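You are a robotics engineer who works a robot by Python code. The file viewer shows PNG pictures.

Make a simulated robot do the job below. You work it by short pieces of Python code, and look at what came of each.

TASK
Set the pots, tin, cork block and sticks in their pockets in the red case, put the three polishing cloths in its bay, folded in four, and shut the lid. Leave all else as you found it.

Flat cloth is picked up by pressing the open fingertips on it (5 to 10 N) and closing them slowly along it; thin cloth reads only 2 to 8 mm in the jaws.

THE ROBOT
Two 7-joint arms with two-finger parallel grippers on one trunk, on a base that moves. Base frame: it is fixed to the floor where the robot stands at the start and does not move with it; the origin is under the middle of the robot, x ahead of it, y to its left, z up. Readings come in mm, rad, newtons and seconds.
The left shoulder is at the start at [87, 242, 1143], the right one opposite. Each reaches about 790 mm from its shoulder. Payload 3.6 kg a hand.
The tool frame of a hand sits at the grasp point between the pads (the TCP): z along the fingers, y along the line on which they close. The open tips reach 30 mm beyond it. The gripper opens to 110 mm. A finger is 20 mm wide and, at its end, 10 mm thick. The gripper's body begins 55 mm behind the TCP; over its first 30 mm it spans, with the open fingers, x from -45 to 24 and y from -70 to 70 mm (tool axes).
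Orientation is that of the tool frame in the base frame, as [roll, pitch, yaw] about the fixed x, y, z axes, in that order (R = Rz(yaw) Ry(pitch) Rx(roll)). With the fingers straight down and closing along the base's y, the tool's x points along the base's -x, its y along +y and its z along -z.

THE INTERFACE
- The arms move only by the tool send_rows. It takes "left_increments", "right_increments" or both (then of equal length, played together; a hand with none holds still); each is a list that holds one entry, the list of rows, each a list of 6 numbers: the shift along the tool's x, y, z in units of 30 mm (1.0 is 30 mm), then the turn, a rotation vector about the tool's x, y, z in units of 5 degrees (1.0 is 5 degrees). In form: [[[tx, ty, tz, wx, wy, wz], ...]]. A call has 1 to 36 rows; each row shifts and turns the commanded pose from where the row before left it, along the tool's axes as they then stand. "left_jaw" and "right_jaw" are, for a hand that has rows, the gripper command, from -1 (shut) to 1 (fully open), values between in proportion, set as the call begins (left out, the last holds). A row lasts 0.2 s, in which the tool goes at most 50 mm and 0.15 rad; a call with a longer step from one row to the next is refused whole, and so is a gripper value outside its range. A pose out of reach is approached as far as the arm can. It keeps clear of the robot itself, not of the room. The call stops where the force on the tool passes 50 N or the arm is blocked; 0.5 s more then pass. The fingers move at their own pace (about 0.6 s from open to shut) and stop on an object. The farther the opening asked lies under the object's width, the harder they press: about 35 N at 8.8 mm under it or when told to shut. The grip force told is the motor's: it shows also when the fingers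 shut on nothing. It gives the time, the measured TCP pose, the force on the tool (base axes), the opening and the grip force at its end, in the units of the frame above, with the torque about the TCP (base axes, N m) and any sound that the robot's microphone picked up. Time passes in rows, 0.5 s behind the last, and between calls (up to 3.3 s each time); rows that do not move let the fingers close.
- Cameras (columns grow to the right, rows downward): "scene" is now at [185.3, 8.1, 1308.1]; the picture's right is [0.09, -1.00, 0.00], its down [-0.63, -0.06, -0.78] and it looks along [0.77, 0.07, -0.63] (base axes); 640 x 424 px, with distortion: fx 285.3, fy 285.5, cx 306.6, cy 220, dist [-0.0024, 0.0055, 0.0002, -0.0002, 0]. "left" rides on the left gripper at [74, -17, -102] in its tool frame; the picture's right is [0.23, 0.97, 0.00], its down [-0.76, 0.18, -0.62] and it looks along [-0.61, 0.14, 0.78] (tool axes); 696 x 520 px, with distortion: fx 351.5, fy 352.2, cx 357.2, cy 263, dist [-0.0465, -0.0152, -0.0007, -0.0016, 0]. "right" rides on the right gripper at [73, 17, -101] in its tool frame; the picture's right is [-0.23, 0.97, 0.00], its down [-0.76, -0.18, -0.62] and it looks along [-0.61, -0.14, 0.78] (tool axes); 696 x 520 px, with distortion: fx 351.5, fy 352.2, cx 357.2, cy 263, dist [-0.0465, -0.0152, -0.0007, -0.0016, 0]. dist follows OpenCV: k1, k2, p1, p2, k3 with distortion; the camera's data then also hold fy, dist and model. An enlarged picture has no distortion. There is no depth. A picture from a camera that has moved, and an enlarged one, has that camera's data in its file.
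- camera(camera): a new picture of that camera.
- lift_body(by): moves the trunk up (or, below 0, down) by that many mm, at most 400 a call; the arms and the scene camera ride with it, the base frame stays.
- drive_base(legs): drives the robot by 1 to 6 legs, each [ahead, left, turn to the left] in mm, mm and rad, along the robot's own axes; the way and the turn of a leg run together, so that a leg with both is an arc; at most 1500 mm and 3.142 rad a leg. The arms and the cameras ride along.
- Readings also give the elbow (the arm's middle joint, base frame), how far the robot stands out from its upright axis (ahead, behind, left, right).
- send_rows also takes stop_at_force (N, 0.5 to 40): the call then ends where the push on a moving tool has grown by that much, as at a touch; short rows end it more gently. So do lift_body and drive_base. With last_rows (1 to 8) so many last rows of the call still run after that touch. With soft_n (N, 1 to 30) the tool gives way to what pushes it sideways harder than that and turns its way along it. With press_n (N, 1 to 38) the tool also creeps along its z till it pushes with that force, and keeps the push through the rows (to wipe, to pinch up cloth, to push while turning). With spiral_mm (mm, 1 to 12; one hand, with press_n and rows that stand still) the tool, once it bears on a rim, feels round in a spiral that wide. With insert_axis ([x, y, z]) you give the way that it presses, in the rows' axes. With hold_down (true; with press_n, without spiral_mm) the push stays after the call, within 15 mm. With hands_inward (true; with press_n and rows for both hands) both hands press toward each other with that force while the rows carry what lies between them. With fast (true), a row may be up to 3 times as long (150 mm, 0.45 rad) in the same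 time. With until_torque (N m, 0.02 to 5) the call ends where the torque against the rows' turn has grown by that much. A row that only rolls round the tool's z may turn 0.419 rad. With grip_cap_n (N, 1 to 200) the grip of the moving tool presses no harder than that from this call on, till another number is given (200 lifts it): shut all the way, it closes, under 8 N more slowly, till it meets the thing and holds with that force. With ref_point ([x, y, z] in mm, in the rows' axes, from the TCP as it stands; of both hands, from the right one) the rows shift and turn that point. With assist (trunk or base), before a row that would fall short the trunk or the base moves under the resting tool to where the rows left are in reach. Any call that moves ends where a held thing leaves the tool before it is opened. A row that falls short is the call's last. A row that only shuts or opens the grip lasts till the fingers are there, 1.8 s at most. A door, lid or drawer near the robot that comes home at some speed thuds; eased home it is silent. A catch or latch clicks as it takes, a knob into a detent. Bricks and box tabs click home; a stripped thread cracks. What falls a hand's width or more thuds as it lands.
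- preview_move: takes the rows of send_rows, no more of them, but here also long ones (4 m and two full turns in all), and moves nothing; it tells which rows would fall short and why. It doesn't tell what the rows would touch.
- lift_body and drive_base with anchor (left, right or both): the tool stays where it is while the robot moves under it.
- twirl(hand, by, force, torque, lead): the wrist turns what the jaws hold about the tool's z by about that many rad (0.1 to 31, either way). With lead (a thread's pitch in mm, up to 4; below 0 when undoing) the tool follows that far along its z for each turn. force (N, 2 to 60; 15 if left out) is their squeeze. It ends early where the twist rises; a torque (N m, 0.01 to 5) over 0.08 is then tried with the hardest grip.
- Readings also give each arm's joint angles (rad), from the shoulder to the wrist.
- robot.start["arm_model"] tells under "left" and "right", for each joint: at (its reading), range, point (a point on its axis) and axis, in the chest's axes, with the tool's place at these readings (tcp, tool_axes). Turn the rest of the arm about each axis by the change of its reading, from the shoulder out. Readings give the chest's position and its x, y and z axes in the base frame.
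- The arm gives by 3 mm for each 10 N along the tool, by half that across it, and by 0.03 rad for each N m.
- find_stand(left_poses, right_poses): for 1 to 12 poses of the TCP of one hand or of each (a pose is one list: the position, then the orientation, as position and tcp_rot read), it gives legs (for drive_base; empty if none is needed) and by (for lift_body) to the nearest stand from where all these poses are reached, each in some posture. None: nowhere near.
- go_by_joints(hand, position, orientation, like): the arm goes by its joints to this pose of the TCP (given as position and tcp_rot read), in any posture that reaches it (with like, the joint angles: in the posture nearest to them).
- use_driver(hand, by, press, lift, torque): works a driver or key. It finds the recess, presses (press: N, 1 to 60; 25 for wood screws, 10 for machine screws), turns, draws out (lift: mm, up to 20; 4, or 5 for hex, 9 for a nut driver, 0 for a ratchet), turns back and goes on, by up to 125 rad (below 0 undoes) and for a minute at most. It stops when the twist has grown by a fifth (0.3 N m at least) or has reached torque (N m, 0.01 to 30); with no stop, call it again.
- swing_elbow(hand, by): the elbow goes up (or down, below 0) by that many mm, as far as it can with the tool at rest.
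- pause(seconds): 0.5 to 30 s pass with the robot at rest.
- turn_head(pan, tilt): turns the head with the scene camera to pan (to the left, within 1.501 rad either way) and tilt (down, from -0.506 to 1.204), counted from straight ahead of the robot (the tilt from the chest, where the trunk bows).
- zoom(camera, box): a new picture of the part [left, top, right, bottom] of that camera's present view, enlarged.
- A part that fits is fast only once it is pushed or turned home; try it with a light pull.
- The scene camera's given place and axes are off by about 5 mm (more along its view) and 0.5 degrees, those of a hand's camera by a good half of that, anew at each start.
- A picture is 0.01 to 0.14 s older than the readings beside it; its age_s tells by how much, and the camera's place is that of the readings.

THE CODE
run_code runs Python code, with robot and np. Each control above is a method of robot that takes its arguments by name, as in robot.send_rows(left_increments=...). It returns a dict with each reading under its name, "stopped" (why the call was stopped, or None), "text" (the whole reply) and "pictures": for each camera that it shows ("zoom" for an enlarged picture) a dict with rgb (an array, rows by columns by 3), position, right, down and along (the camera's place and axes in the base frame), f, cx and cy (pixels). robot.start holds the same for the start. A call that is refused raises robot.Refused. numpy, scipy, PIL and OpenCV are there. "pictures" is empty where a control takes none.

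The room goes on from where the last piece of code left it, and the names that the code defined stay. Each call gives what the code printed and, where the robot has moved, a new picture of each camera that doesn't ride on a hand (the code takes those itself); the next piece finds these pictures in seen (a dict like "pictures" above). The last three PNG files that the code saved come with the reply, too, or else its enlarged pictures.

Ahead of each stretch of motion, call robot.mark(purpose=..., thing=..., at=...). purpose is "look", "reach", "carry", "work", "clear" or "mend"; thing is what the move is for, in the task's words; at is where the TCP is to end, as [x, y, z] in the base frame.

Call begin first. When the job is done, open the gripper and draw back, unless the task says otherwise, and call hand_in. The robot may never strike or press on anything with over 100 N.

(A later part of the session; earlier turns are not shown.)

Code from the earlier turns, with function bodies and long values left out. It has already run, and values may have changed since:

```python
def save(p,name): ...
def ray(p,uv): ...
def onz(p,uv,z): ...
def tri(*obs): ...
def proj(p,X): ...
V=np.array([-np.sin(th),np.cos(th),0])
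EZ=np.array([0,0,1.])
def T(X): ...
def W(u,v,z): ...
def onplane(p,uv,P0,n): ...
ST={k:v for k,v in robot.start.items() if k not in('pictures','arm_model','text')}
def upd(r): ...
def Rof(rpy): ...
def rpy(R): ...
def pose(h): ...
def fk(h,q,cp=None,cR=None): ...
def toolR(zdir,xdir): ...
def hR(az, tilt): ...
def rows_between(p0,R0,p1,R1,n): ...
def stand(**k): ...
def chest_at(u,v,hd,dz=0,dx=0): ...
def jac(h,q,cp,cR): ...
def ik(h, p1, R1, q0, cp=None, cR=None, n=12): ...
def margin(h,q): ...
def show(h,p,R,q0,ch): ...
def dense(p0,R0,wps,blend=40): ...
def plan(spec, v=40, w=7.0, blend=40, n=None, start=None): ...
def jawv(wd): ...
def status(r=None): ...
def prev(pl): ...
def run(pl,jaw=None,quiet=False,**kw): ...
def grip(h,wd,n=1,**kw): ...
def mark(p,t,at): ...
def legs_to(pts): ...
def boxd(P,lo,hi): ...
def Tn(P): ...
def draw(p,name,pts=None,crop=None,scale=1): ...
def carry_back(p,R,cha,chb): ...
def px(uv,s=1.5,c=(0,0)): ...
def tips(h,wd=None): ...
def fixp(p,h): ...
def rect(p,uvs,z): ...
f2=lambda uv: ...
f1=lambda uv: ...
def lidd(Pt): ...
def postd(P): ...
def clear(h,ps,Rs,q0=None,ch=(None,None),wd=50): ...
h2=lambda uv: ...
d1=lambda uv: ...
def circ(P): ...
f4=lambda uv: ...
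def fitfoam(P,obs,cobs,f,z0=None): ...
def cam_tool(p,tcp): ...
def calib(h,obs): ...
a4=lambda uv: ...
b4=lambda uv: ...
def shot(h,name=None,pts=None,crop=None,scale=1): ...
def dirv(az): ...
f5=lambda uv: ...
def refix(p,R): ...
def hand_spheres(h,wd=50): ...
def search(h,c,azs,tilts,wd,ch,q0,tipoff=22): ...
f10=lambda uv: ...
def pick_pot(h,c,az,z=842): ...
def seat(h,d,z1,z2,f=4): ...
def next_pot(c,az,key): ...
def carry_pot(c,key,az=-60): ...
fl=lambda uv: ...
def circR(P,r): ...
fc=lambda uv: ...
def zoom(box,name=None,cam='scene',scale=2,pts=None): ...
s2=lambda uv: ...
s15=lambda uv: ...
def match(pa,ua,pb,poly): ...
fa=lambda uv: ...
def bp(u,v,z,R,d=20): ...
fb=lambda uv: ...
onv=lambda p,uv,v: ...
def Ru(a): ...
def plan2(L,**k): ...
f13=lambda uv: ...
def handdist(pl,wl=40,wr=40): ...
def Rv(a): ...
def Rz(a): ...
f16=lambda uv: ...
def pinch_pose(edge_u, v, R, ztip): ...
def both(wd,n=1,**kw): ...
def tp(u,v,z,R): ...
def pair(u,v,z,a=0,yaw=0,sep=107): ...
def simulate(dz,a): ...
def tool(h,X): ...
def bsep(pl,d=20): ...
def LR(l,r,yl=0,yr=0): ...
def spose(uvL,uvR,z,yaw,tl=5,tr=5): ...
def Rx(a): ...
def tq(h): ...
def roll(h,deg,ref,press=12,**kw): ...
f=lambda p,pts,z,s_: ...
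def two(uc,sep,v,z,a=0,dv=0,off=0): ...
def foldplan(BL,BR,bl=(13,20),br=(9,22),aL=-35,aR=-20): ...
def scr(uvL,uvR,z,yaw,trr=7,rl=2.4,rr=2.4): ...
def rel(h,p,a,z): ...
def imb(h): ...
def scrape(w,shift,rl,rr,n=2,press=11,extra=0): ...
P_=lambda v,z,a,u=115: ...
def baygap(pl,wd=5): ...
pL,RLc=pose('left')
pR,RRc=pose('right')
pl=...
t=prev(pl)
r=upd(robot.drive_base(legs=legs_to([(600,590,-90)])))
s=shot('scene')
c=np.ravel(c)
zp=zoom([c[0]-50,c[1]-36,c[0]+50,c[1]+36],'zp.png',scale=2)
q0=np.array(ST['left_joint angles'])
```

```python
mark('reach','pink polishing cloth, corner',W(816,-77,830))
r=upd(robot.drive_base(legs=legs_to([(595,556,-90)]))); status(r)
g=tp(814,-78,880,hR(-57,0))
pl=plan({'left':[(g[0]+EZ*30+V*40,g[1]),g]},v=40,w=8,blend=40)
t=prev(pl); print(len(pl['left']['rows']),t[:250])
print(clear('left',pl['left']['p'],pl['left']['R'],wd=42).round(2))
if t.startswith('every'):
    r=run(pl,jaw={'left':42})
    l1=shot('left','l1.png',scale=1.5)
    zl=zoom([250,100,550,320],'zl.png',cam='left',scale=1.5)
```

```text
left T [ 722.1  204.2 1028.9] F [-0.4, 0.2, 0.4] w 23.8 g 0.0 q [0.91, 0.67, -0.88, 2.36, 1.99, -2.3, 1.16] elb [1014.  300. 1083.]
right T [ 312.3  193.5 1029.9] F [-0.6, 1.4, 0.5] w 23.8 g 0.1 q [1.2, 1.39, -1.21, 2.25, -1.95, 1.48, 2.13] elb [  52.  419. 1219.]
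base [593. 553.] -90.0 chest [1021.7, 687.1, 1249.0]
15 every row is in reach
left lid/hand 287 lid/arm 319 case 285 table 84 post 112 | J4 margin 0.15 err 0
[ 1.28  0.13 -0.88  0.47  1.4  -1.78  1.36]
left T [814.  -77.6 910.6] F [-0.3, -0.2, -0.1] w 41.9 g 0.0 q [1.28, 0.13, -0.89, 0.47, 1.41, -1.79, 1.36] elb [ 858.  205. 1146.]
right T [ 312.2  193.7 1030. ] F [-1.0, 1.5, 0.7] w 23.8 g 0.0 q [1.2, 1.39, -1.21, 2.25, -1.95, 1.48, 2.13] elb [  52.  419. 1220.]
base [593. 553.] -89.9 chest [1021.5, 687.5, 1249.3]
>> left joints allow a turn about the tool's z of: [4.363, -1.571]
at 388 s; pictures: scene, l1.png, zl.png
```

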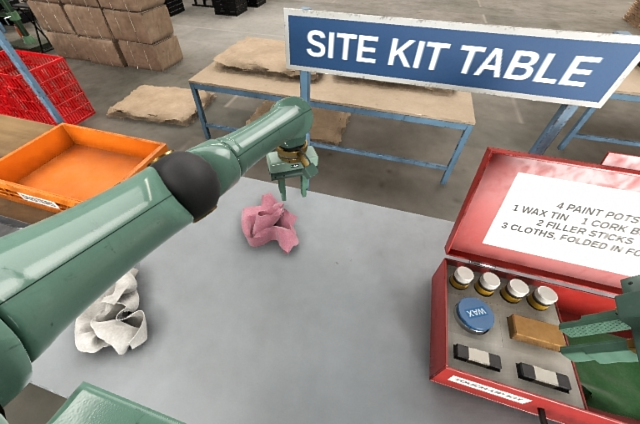

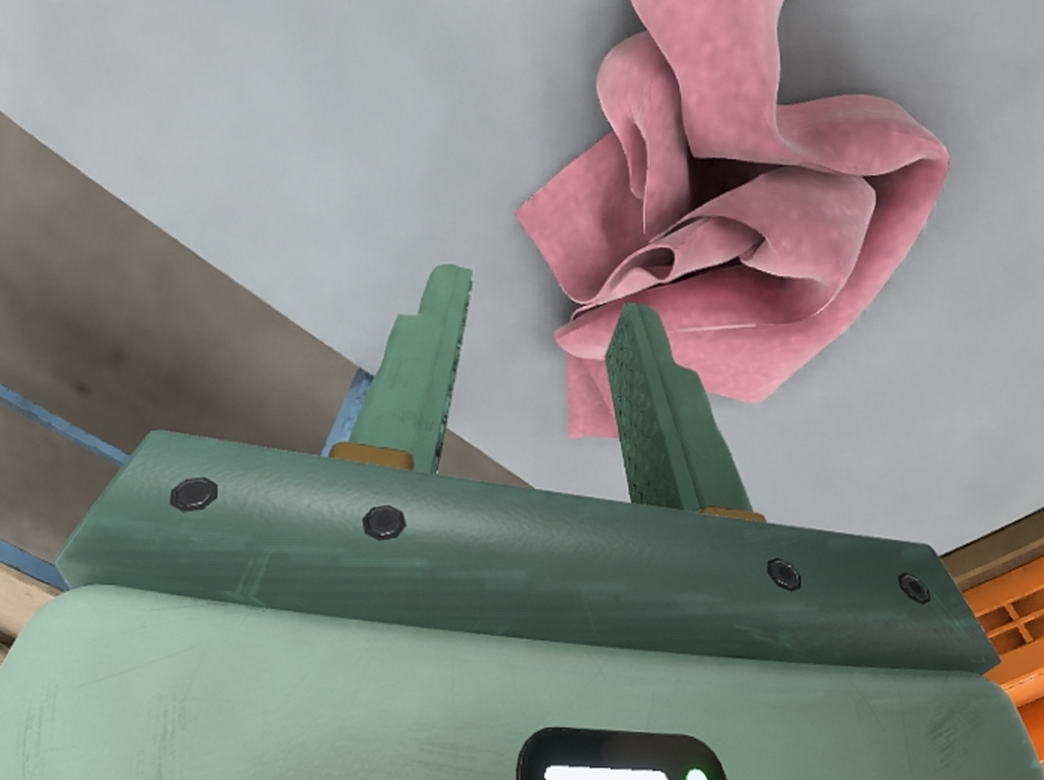

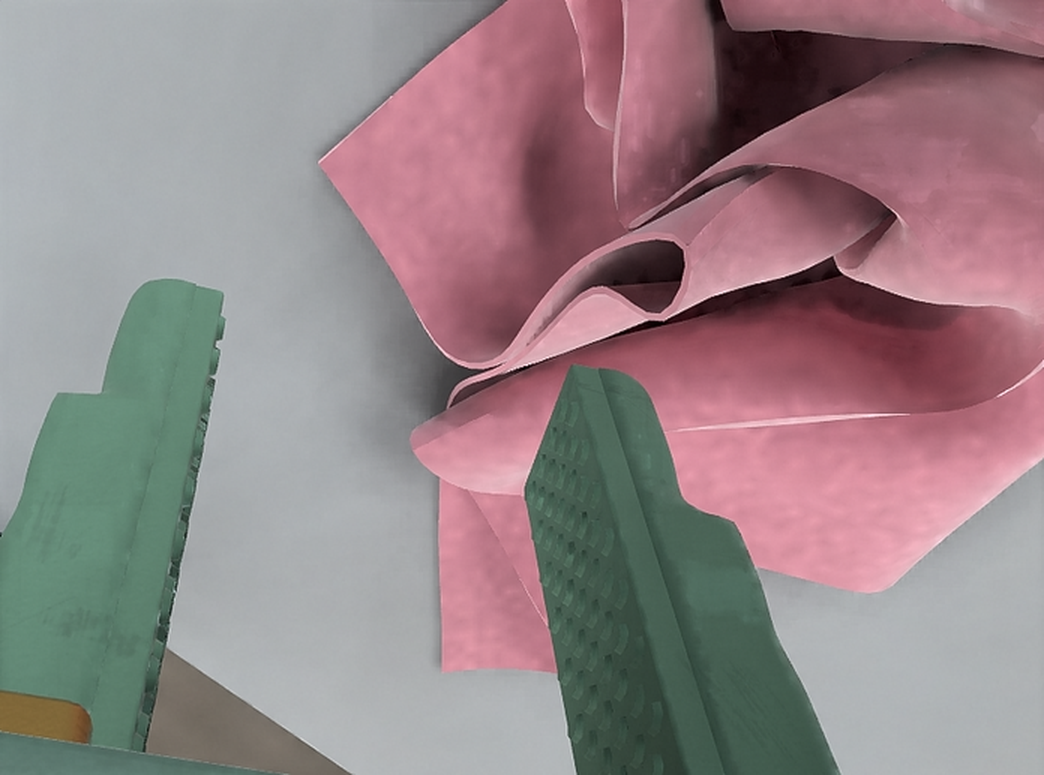

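```python
zp=zoom([240,180,320,260],'zp.png',scale=2)
print('tip',rel('left',zl,(320,161),798),'edges',rel('left',zl,(490,12),798),rel('left',zl,(430,330),800))
for a in [(568,0),(590,115),(615,130),(620,222),(520,340),(580,255),(640,232)]:
    print(a,[rel('left',zl,a,z) for z in (800,820,840)])
```

```text
tip [-2.5, -9.6] edges [28.1, 12.8] [-29.1, 17.8]
(568, 0) [[33.2, 24.4], [36.9, 20.3], [40.6, 16.2]]
(590, 115) [[16.6, 34.1], [21.9, 29.1], [27.2, 24.1]]
(615, 130) [[15.2, 39.2], [20.6, 33.8], [26.0, 28.3]]
(620, 222) [[-0.3, 46.0], [6.6, 39.9], [13.5, 33.7]]
(520, 340) [[-27.2, 35.5], [-17.8, 30.3], [-8.3, 25.2]]
(580, 255) [[-8.0, 41.0], [-0.3, 35.4], [7.3, 29.7]]
(640, 232) [[-1.2, 50.2], [5.8, 43.7], [12.7, 37.2]]
at 388 s; pictures: zp.png
```

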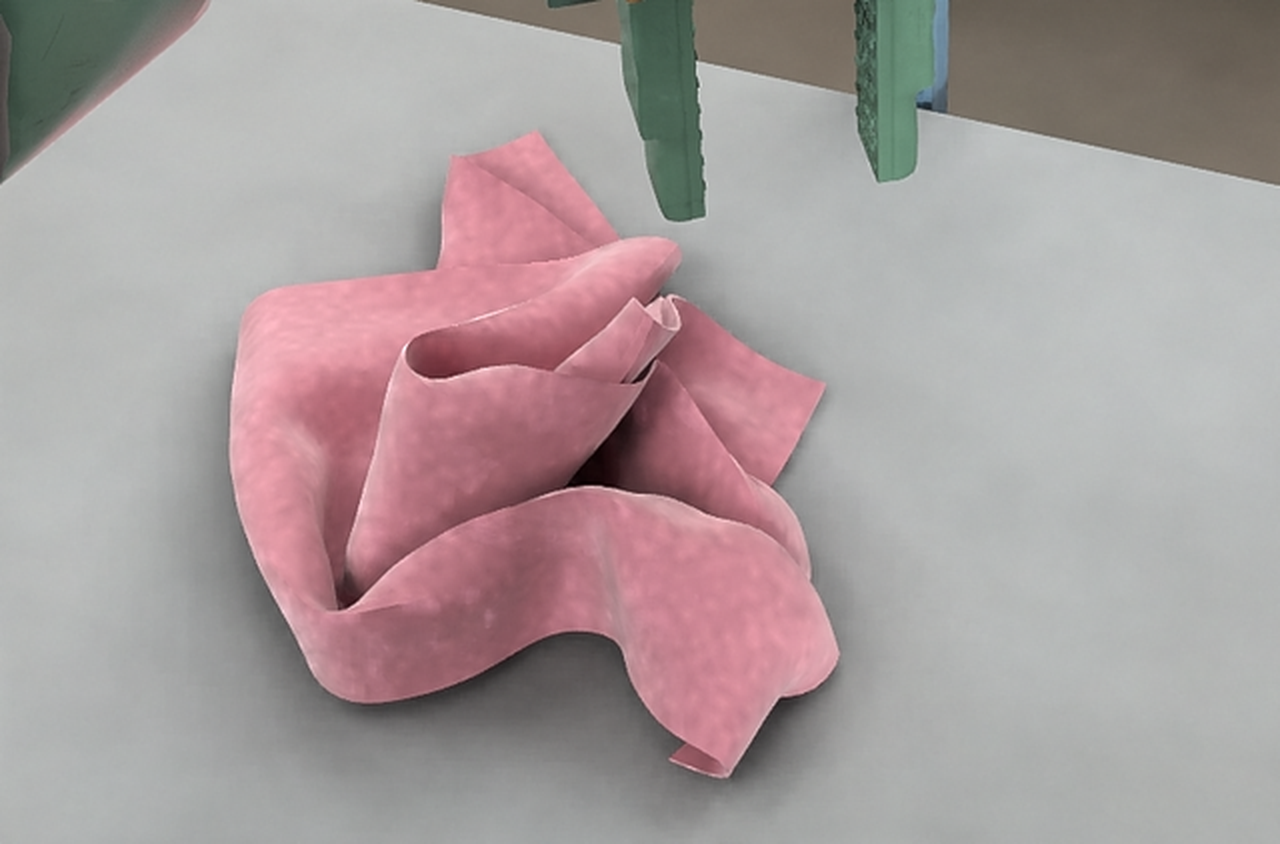

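```python
pL,RLc=pose('left'); tipL=pL+RLc[:,2]*30
Rn=RLc@Rx(-1.0); c=tipL+RLc[:,0]*-2.5+RLc[:,1]*1.5; c[2]=801
pl=plan({'left':[(c+EZ*25-Rn[:,2]*30-RLc[:,1]*3,Rn),(c-Rn[:,2]*30,Rn)]},v=26,blend=8)
r=run(pl,jaw={'left':34},quiet=True)
r=grip('left',34,2,press_n=7); print(T(pose('left')[0]),ST['left_contact_force'],tq('left'))
zl=zoom([220,90,470,290],'zl0.png',cam='left',scale=1.5)
rows=[[0,0,0,-0.4/5,0,0]]*4+[[0]*6]*3
r=upd(robot.send_rows(left_increments=[rows],left_jaw=-1,press_n=7,grip_cap_n=7)); status(r)
zl=zoom([220,90,470,290],'zl.png',cam='left',scale=1.5)
```

```text
[815.11 -76.77 884.8 ] [-0.3, -0.2, 0.3] (array([-0.04, -0.01, -0.02]), array([ 0. , -0.4, -0.3]))
left T [815.4 -76.  885.5] F [-0.5, 0.2, 0.1] w 10.9 g 0.1 q [1.33, 0.03, -1.02, 0.18, 1.44, -1.6, 1.18] elb [ 823.  201. 1159.]
right T [ 312.4  193.8 1030.1] F [-1.0, 1.2, 0.6] w 23.8 g 0.2 q [1.2, 1.39, -1.21, 2.25, -1.95, 1.48, 2.13] elb [  52.  419. 1220.]
base [593. 553.] -90.0 chest [1021.8, 687.6, 1249.7]
>> left hand out of reach, approached as far as the arm can: row 2 (row 2: the arm is stretched; short by 0.0 mm and 0.0 rad)
>> left joints allow a turn about the tool's z of: [0.0, -0.175]
at 391 s; pictures: scene, zl0.png, zl.png
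```

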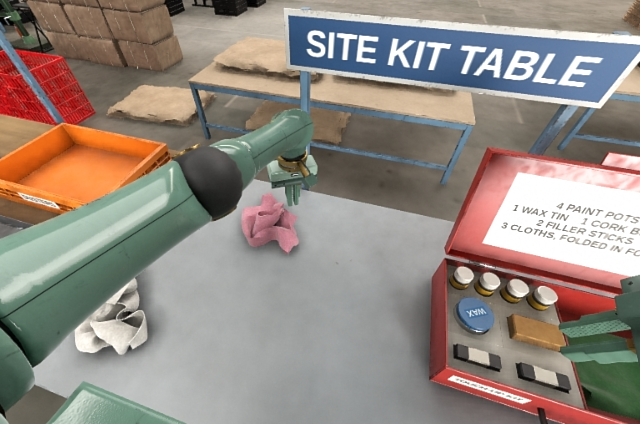

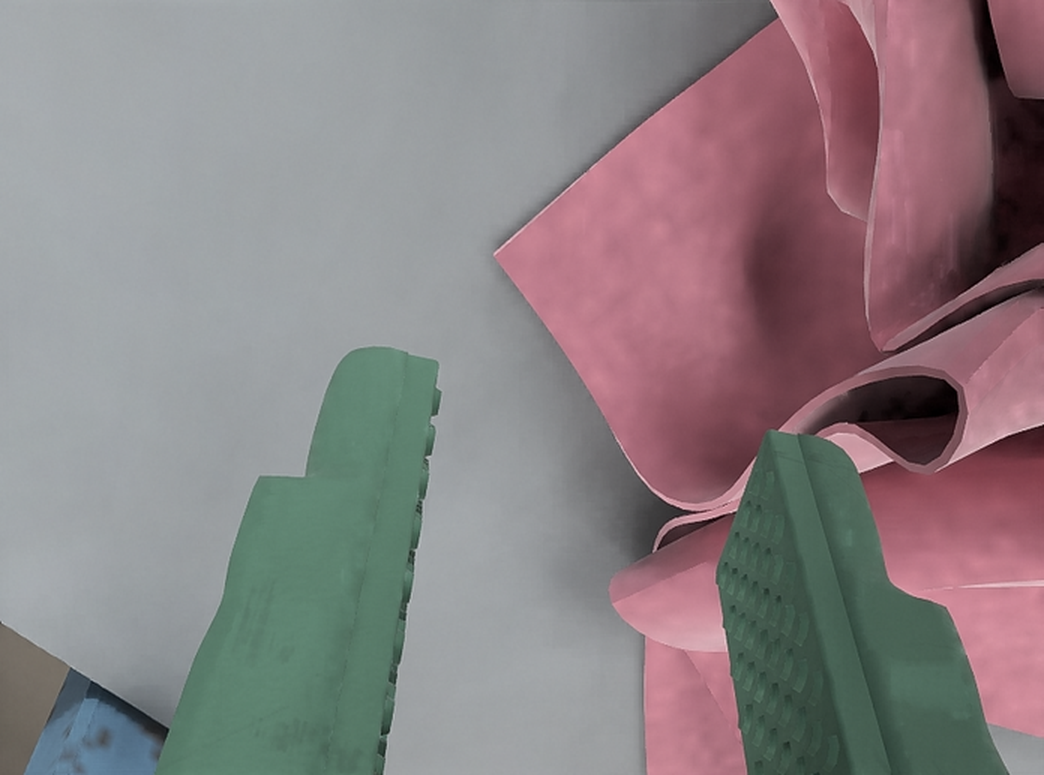

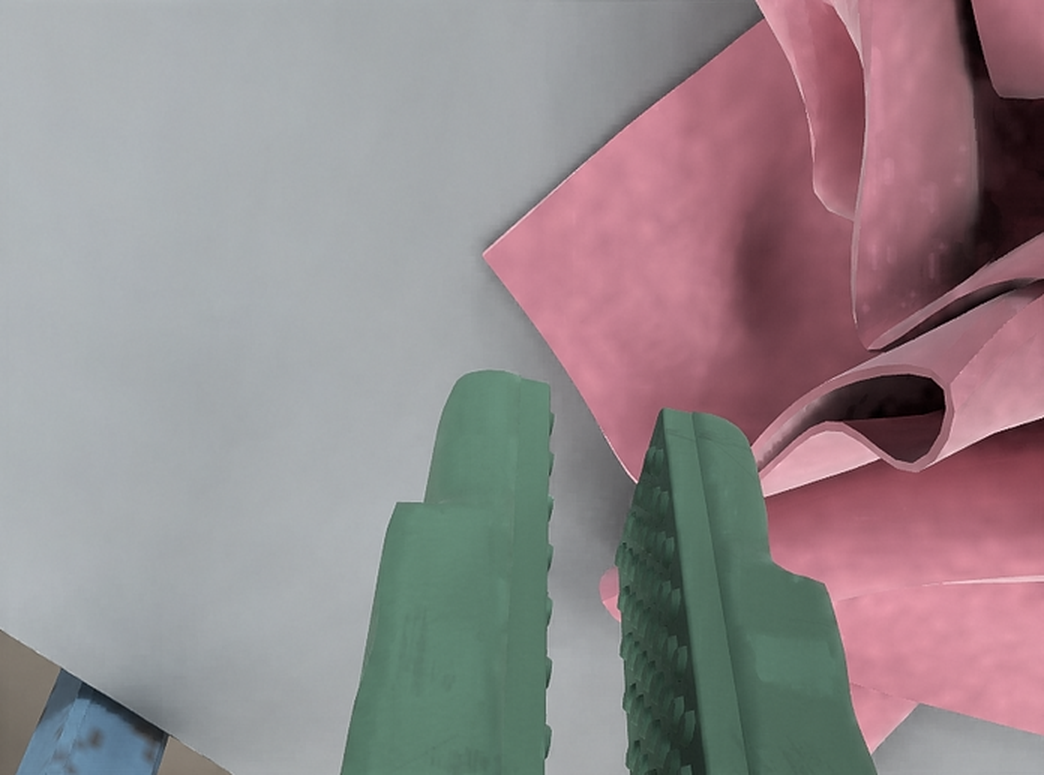

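```python
mark('mend','pink polishing cloth, corner',c+EZ*30)
r=upd(robot.lift_body(by=-110,anchor='both')); status(r)
zl=zoom([220,90,470,290],'zl.png',cam='left',scale=1.5)
Rn=hR(-57,0)@Rx(-1.0)
pl=plan({'left':[(c+EZ*25-Rn[:,2]*30-Rn[:,1]*3,Rn),(c-Rn[:,2]*30-EZ*8,Rn)]},v=20,blend=8)
print(prev(pl)[:300]); print(clear('left',pl['left']['p'],pl['left']['R'],wd=34).round(2)); print(T(c))
```

```text
left T [815.2 -76.1 886.2] F [-0.1, 0.0, 0.4] w 0.0 g 10.4 q [1.32, 0.34, -0.84, 1.06, 1.74, -2.3, 1.89] elb [ 922.  186. 1026.]
right T [ 312.2  194.4 1031.3] F [-0.5, 1.5, 0.9] w 23.8 g 0.0 q [1.48, 1.45, -0.97, 2.34, -1.8, 1.82, 2.09] elb [  48.  402. 1135.]
base [593. 553.] -90.0 chest [1026.2, 653.9, 1140.1]
every row is in reach
left lid/hand 284 lid/arm 316 case 293 table -3 post 118 | J6 margin 0.56 err 0
[ 1.25  0.3  -0.84  0.93  1.54 -2.08  1.69]
[816.56 -78.79 801.  ]
at 394 s; pictures: scene, zl.png
```

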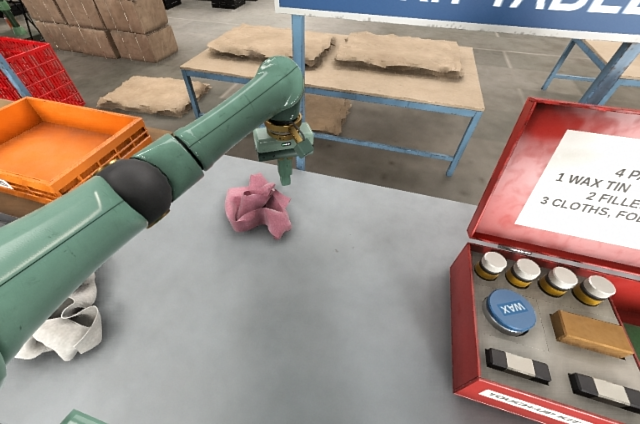

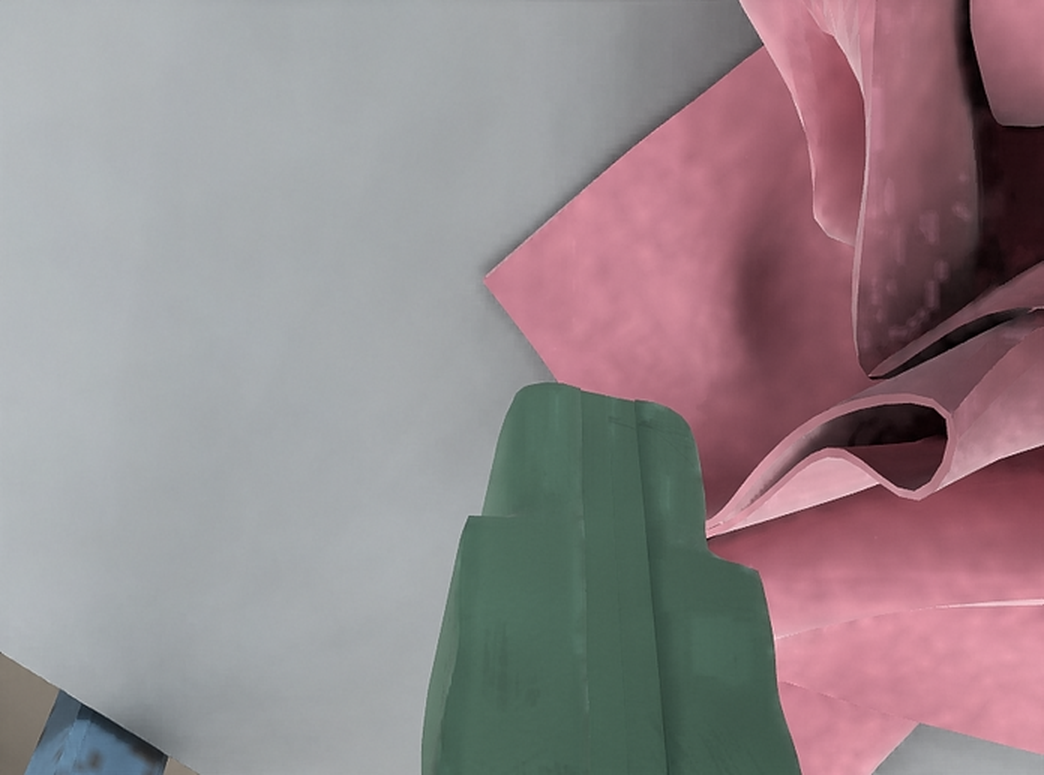

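```python
tip=onz(zl,px((485,280)),798); print(T(tip).round(1))
ey=Rn[:,1].copy(); ey[2]=0
c=tip+ey*11.5; c[2]=801
pl=plan({'left':[(c+EZ*25-Rn[:,2]*30-ey*3,Rn),(c-Rn[:,2]*30,Rn)]},v=18,blend=8)
assert prev(pl).startswith('every')
mark('reach','pink polishing cloth, corner',c+EZ*30)
r=run(pl,jaw={'left':34},quiet=True,grip_cap_n=25)
r=grip('left',34,2,press_n=7); print(T(pose('left')[0]),ST['left_gripper_width'],ST['left_contact_force'],tq('left'))
zl=zoom([220,90,470,290],'zl0.png',cam='left',scale=1.5)
if ST['left_contact_force'][2]>4:
    rows=[[0,0,0,-0.4/5,0,0]]*4+[[0]*6]*3
    r=upd(robot.send_rows(left_increments=[rows],left_jaw=-1,press_n=7,grip_cap_n=7)); status(r)
    zl=zoom([220,90,470,290],'zl.png',cam='left',scale=1.5)
```

```text
[809.3 -87.  798. ]
[817.68 -81.93 826.9 ] 34.0 [0.1, 0.3, 3.5] (array([-0.09, -0.01, -0.02]), array([ 0.2,  0.3, -3.5]))
at 396 s; pictures: scene, zl0.png
```

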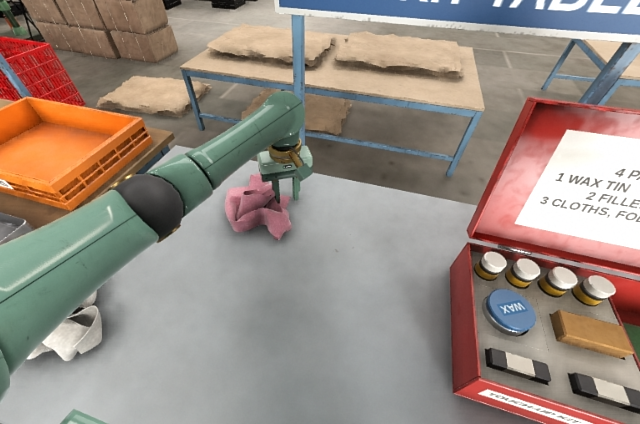

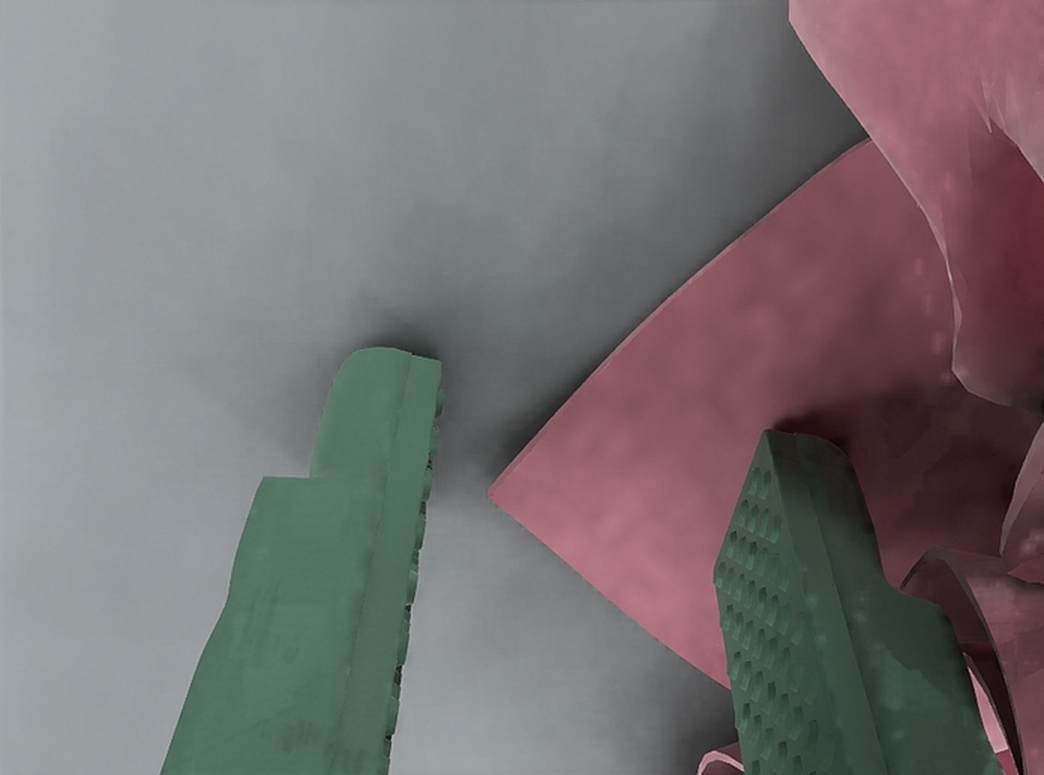

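```python
r=grip('left',34,2,press_n=7); print(ST['left_contact_force'])
rows=[[0,0,0,-0.4/5,0,0]]*4+[[0]*6]*3
r=upd(robot.send_rows(left_increments=[rows],left_jaw=-1,press_n=7,grip_cap_n=7)); status(r)
zl=zoom([220,90,470,290],'zl.png',cam='left',scale=1.5)
```

```text
[-0.6, -0.8, 7.5]
left T [817.5 -82.2 826.9] F [1.1, 0.2, 7.1] w 2.0 g 13.0 q [1.28, 0.28, -0.85, 0.89, 1.54, -2.1, 1.68] elb [ 902.  188. 1010.]
right T [ 311.7  194.6 1030.5] F [-1.0, 1.1, 0.6] w 23.8 g 0.1 q [1.48, 1.45, -0.97, 2.34, -1.8, 1.82, 2.09] elb [  48.  401. 1135.]
base [593. 553.] -90.0 chest [1026.0, 654.1, 1140.1]
>> left joints allow a turn about the tool's z of: [4.538, -1.222]
at 399 s; pictures: scene, zl.png
```

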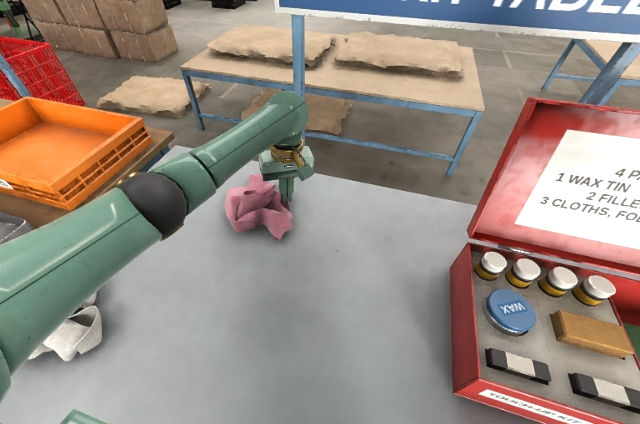

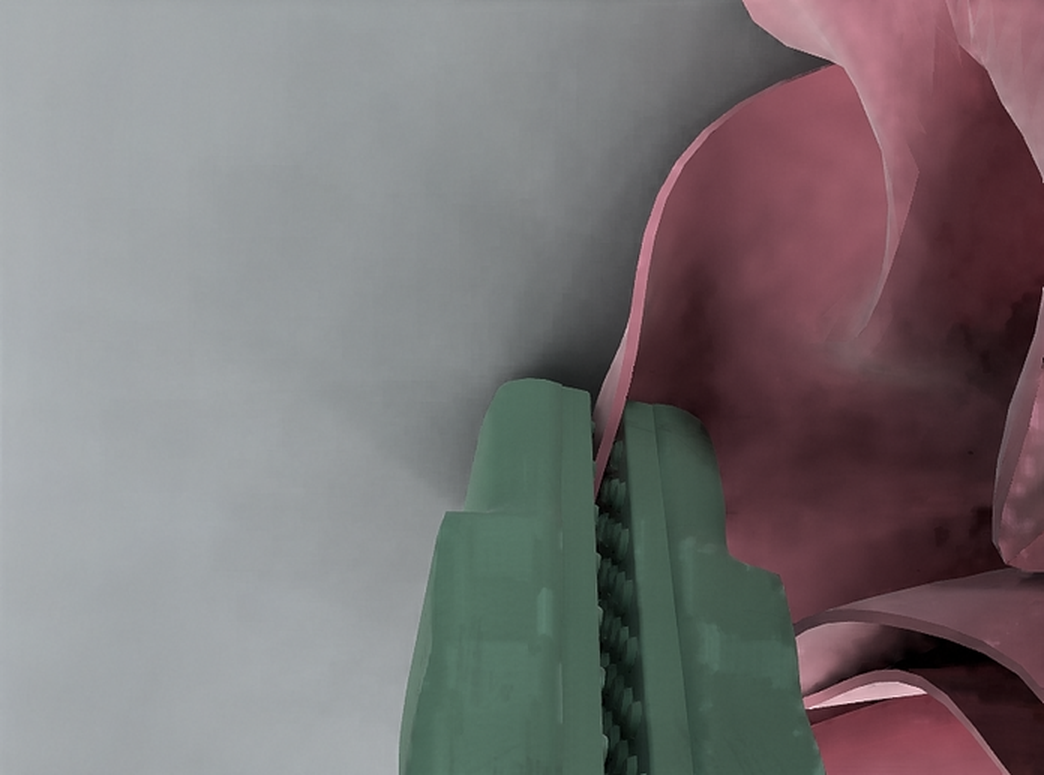

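```python
pL,RLc=pose('left')
wp=[(W(825,-60,930),hR(-65,3)),(W(865,40,1080),hR(-120,22)),(W(890,122,1165),hR(-180,45))]
pl=plan({'left':wp},v=40,w=8,blend=50)
t=prev(pl); print(len(pl['left']['rows']),t[:300]); print(clear('left',pl['left']['p'],pl['left']['R'],wd=5).round(2))
if t.startswith('every'):
    mark('carry','pink polishing cloth',W(890,255,1275))
    r=run(pl,quiet=True,grip_cap_n=25)
    r=upd(robot.lift_body(by=110)); status(r)
    r=upd(robot.drive_base(legs=legs_to([(595,686,-90)]))); status(r)
    zh=zoom([170,40,370,290],'zh.png',scale=2)
    l1=shot('left','l1.png',scale=1.5)
```

```text
19 left hand would fall short: row 18, 19 (row 18: joint 5 at its end (1 is at the shoulder); short by 7.0 mm and 0.07 rad; another posture of the arm reaches the last pose; with assist the robot looks for a place from which the rows are in reach)
left lid/hand 285 lid/arm 315 case 293 table 1 post 128 | J5 margin -0.28 err 0
[ 1.25  0.9  -0.18  1.77  3.14 -2.63  0.53]
at 399 s; pictures: scene
```

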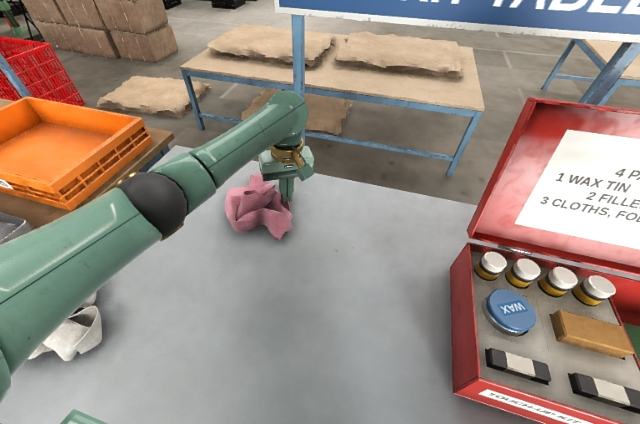

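```python
for p_,az,tl in [((870,112,1160),-170,45),((860,110,1155),-165,48),((860,100,1150),-160,48),((850,100,1150),-155,48)]:
    wp=[(W(825,-60,930),hR(-65,3)),(W(855,40,1075),hR(-118,22)),(W(*p_),hR(az,tl))]
    pl=plan({'left':wp},v=40,w=8,blend=50)
    t=prev(pl); print(p_,az,tl,len(pl['left']['rows']),t[:200])
    if t.startswith('every'): break
if t.startswith('every'):
    mark('carry','pink polishing cloth',W(p_[0],p_[1]+133,p_[2]+110))
    r=run(pl,quiet=True,grip_cap_n=25)
    r=upd(robot.lift_body(by=110)); status(r)
    r=upd(robot.drive_base(legs=legs_to([(595,686,-90)]))); status(r)
    zh=zoom([170,40,370,290],'zh.png',scale=2)
    l1=shot('left','l1.png',scale=1.5)
```

```text
(870, 112, 1160) -170 45 18 every row is in reach
left T [ 872.   111.2 1265.9] F [-1.6, 0.0, 0.8] w 2.0 g 21.1 q [1.38, 1.09, -0.67, 1.75, 2.73, -1.97, 0.03] elb [1107.  342. 1225.]
right T [ 312.5  193.6 1139.2] F [-0.3, 1.3, 1.0] w 23.8 g 0.0 q [1.14, 1.3, -0.72, 2.22, -1.96, 1.98, 2.01] elb [  60.  399. 1216.]
base [593. 553.] -90.0 chest [1022.1, 687.3, 1250.1]
left T [ 873.5  243.5 1266.4] F [-1.9, 0.4, -0.1] w 2.0 g 21.3 q [1.38, 1.09, -0.67, 1.75, 2.73, -1.97, 0.04] elb [1108.  474. 1226.]
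right T [ 314.3  326.  1139.8] F [-0.6, 1.0, 0.9] w 23.8 g 0.2 q [1.15, 1.3, -0.72, 2.22, -1.96, 1.98, 2.01] elb [  61.  531. 1216.]
base [595. 689.] -89.9 chest [1007.0, 818.8, 1250.3]
at 408 s; pictures: scene, zh.png, l1.png
```

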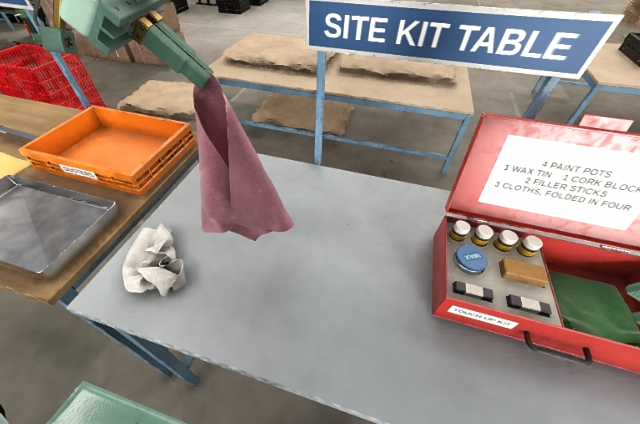

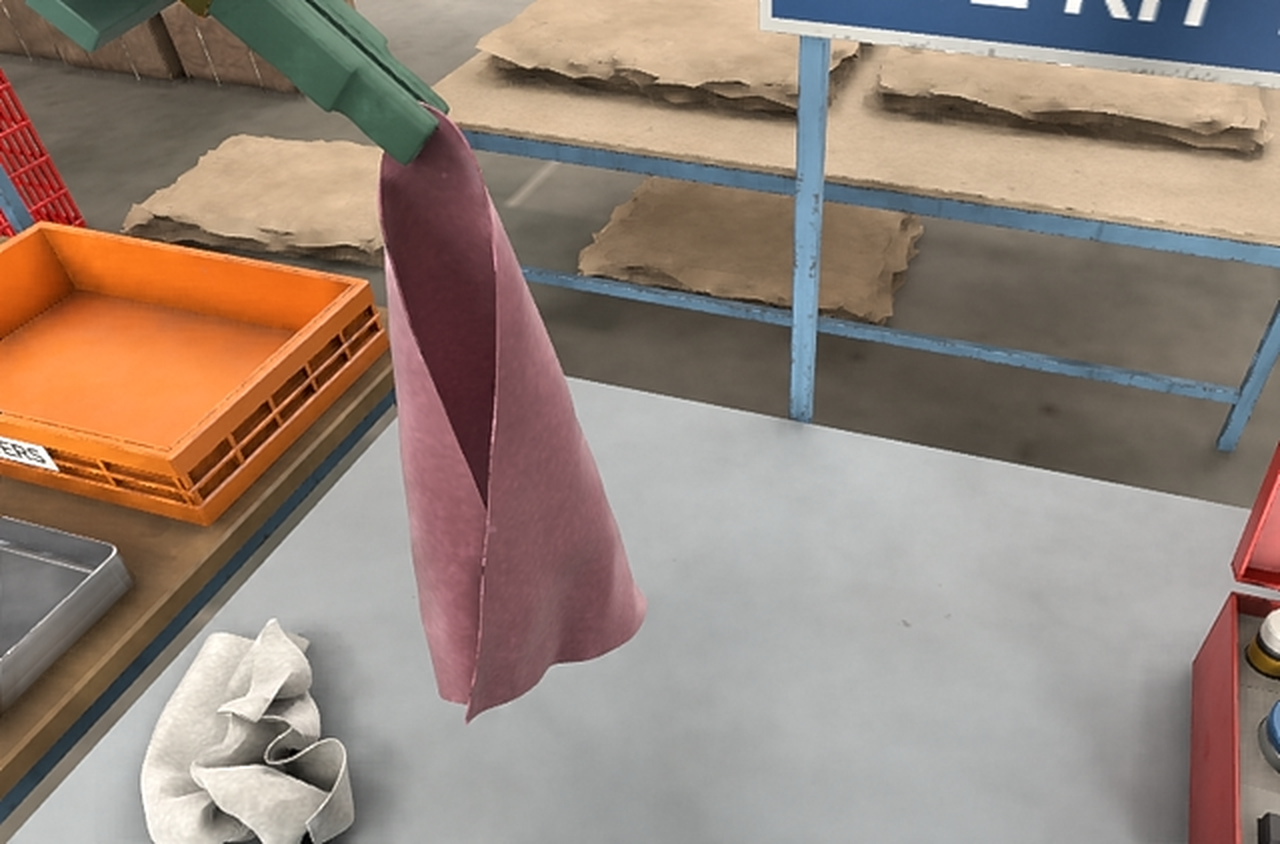

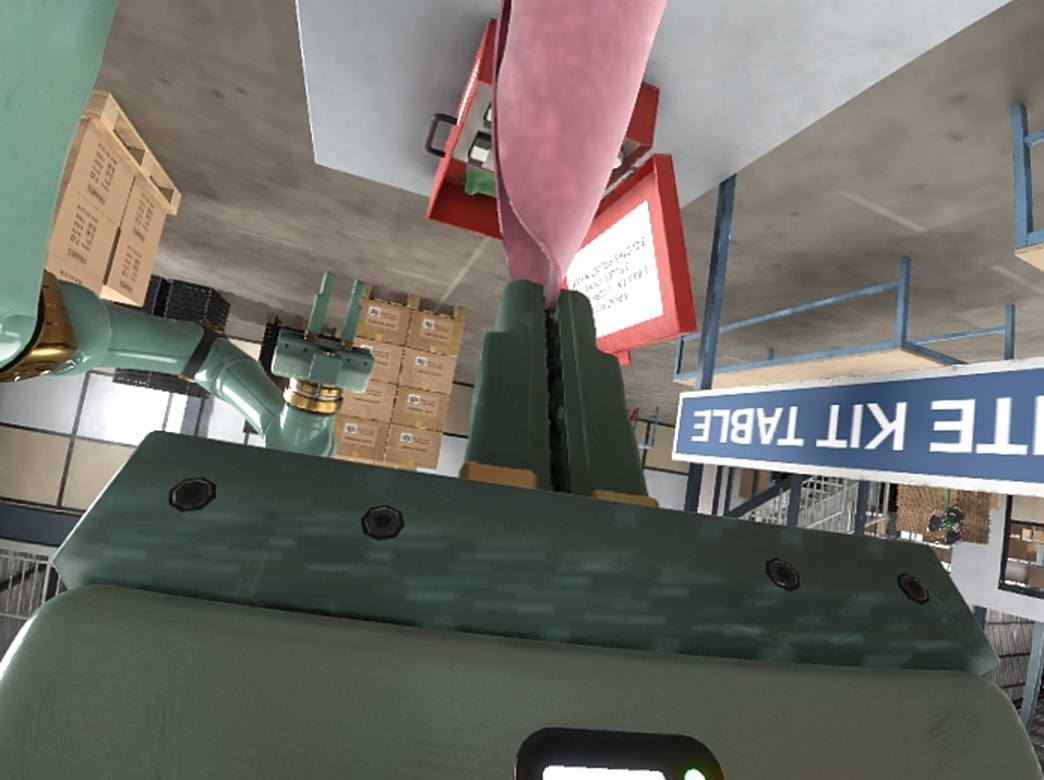

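```python
r1=shot('right','r1.png',scale=1.5)
z2=zoom([200,170,310,260],'z2.png',scale=1.5)
tipL=pose('left')[0]+pose('left')[1][:,2]*30
o,d=ray(zh,px((468,722),2))
for t in range(480,700,20):
    X=o+d*t; print(t,T(X).round(),round(np.linalg.norm(X-tipL)),np.round(np.ravel(proj(r1,X))*1.5))
```

```text
480 [ 834.  348. 1022.] 249 [718. 511.]
500 [ 842.  340. 1006.] 259 [708. 502.]
520 [851. 331. 991.] 270 [699. 493.]
540 [860. 322. 975.] 283 [690. 485.]
560 [869. 314. 959.] 296 [681. 477.]
580 [878. 305. 943.] 310 [673. 470.]
600 [886. 297. 928.] 324 [666. 463.]
620 [895. 288. 912.] 339 [659. 456.]
640 [904. 279. 896.] 355 [652. 450.]
660 [913. 271. 881.] 371 [645. 444.]
680 [922. 262. 865.] 387 [639. 438.]
at 412 s; pictures: r1.png, z2.png
```

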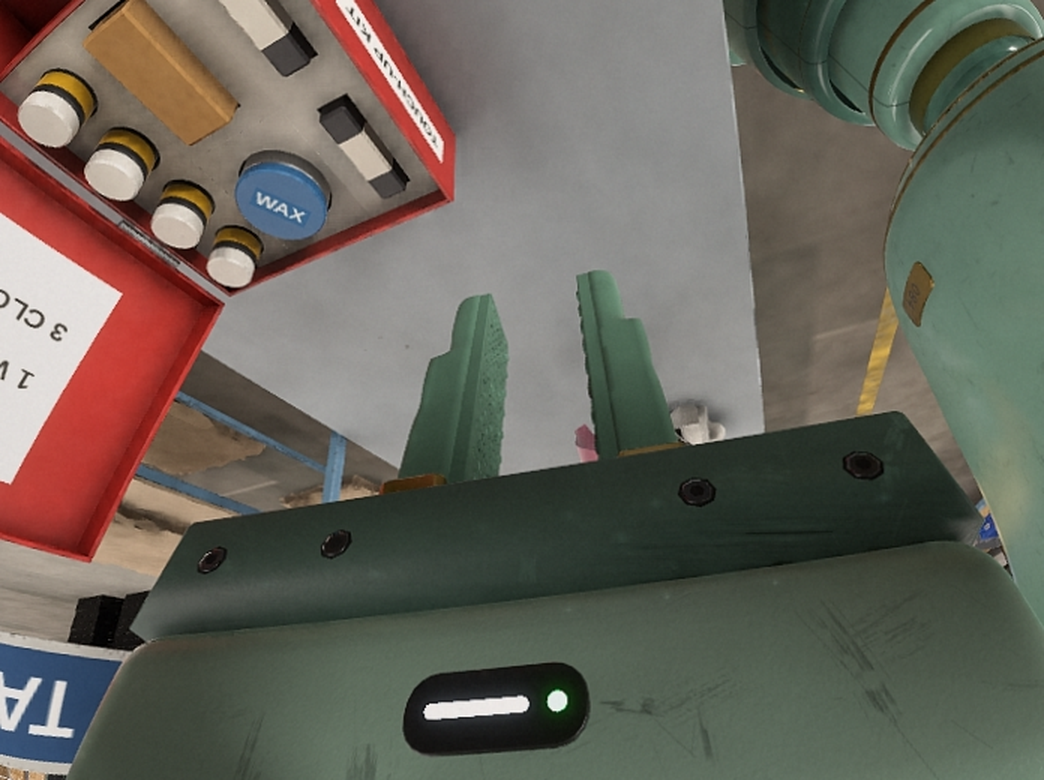

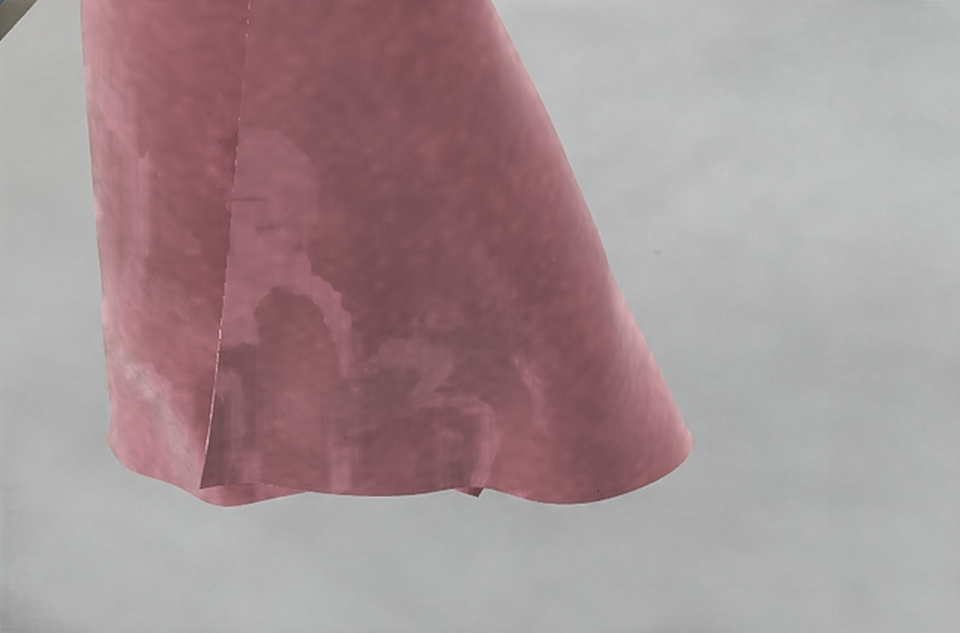

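```python
o,d=ray(z2,px((201,488)))
for t in range(500,600,20):
    X=o+d*t; print(t,T(X).round(),round(np.linalg.norm(X-tipL)))
print(T(tipL))
for az,tl,p_ in [(-60,45,(860,230,1275)),(-70,45,(860,230,1275)),(-60,45,(860,200,1270)),(-80,45,(860,220,1275))]:
    g=tp(*p_,hR(az,tl))
    pl=plan({'left':[(tp(860,232,1258,hR((az-170)/2,tl))),g],'right':[(W(500,290,1080),hR(-365,60)),(W(620,235,1020),hR(-365,92))]},v=36,w=7,blend=40)
    t=prev(pl); print(az,tl,p_,len(pl['left']['rows']),t[:300],handdist(pl,5,30))
    for h in('left','right'): print(clear(h,pl[h]['p'],pl[h]['R'],wd=24).round(2))
```

```text
500 [ 854.  324. 1022.] 239
520 [ 863.  315. 1007.] 250
540 [872. 306. 992.] 263
560 [882. 297. 977.] 276
580 [891. 287. 961.] 290
[ 852.56  239.79 1245.26]
-60 45 (860, 230, 1275) 17 every row is in reach 298
left lid/hand 520 lid/arm 592 case 532 table 444 post 440 | J5 margin 0.13 err 0
[ 2.23  0.85 -1.53  2.18  2.32 -2.48  2.67]
right lid/hand 226 lid/arm 231 case 67 table 109 post 388 | J4 margin 0.28 err 0
[ 0.49  0.32 -0.61  1.64 -1.49  1.02  1.54]
-70 45 (860, 230, 1275) 16 every row is in reach 312
left lid/hand 529 lid/arm 613 case 550 table 444 post 440 | J5 margin 0.13 err 0
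[ 2.1   0.93 -1.35  2.23  2.23 -2.41  2.43]
right lid/hand 226 lid/arm 231 case 67 table 109 post 388 | J4 margin 0.28 err 0
[ 0.49  0.32 -0.61  1.64 -1.49  1.02  1.54]
-60 45 (860, 200, 1270) 17 every row is in reach 285
left lid/hand 499 lid/arm 570 case 522 table 444 post 413 | J5 margin 0.13 err 0
[ 2.13  0.82 -1.49  2.09  2.22 -2.46  2.59]
right lid/hand 226 lid/arm 231 case 67 table 109 post 388 | J4 margin 0.28 err 0
[ 0.49  0.32 -0.61  1.64 -1.49  1.02  1.54]
-80 45 (860, 220, 1275) 14 every row is in reach 314
left lid/hand 525 lid/arm 626 case 551 table 444 post 436 | J5 margin 0.13 err 0
[ 1.94  0.99 -1.18  2.23  2.12 -2.28  2.12]
right lid/hand 226 lid/arm 231 case 67 table 109 post 388 | J4 margin 0.28 err 0
[ 0.49  0.32 -0.62  1.64 -1.49  1.02  1.54]
at 413 s; pictures: scene
```

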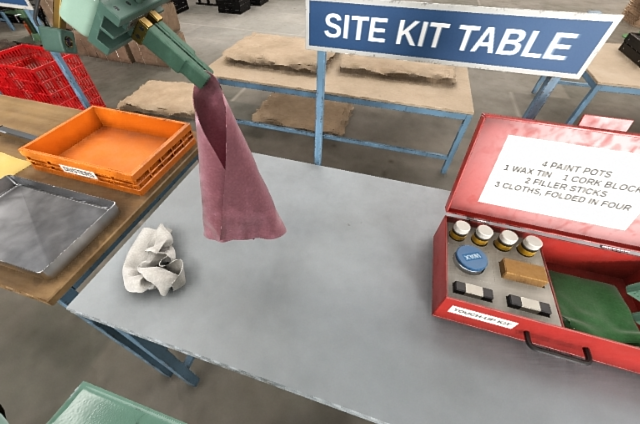

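```python
g=tp(860,225,1277,hR(-62,45))
pl=plan({'left':[(tp(858,232,1260,hR(-116,45))),g],'right':[(W(490,310,1085),hR(-375,58)),(W(645,295,1025),hR(-385,92))]},v=36,w=6,blend=40)
t=prev(pl); print(len(pl['left']['rows']),t[:300],handdist(pl,5,30))
for h in('left','right'): print(clear(h,pl[h]['p'],pl[h]['R'],wd=24).round(2))
if t.startswith('every'):
    mark('reach','pink polishing cloth, second corner',W(775,240,1030))
    r=run(pl,jaw={'right':30})
```

```text
19 every row is in reach 274
left lid/hand 520 lid/arm 594 case 536 table 444 post 437 | J5 margin 0.13 err 0
[ 2.2   0.86 -1.49  2.17  2.29 -2.46  2.61]
right lid/hand 311 lid/arm 351 case 142 table 114 post 457 | J4 margin 0.17 err 0
[ 0.31  0.42 -0.82  2.04 -2.11  0.35  2.42]
left T [ 850.5  244.3 1298.6] F [-0.2, -1.0, 0.6] w 2.0 g 21.6 q [2.23, 0.86, -1.53, 2.18, 2.27, -2.42, 2.57] elb [1058.  445. 1370.]
right T [ 644.9  295.6 1025.3] F [-0.8, 2.2, 0.6] w 29.7 g 0.1 q [0.29, 0.41, -0.81, 2.05, -2.12, 0.37, 2.41] elb [252. 554. 964.]
base [595. 689.] -89.9 chest [1007.5, 819.5, 1250.7]
>> left joints allow a turn about the tool's z of: [5.76, -0.873]
>> right joints allow a turn about the tool's z of: [1.222, -6.283]
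at 418 s; pictures: scene
```

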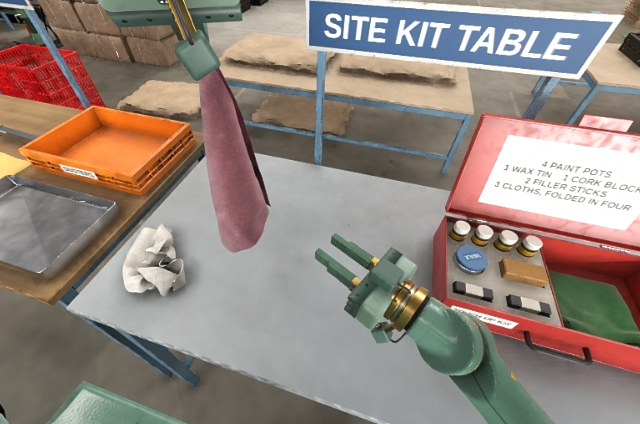

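```python
zh=zoom([190,130,360,270],'zh.png',scale=2)
r1=shot('right','r1.png',scale=1.5)
zr=zoom([260,60,500,260],'zr.png',cam='right',scale=1.5)
```

```text
at 419 s; pictures: zh.png, r1.png, zr.png
```

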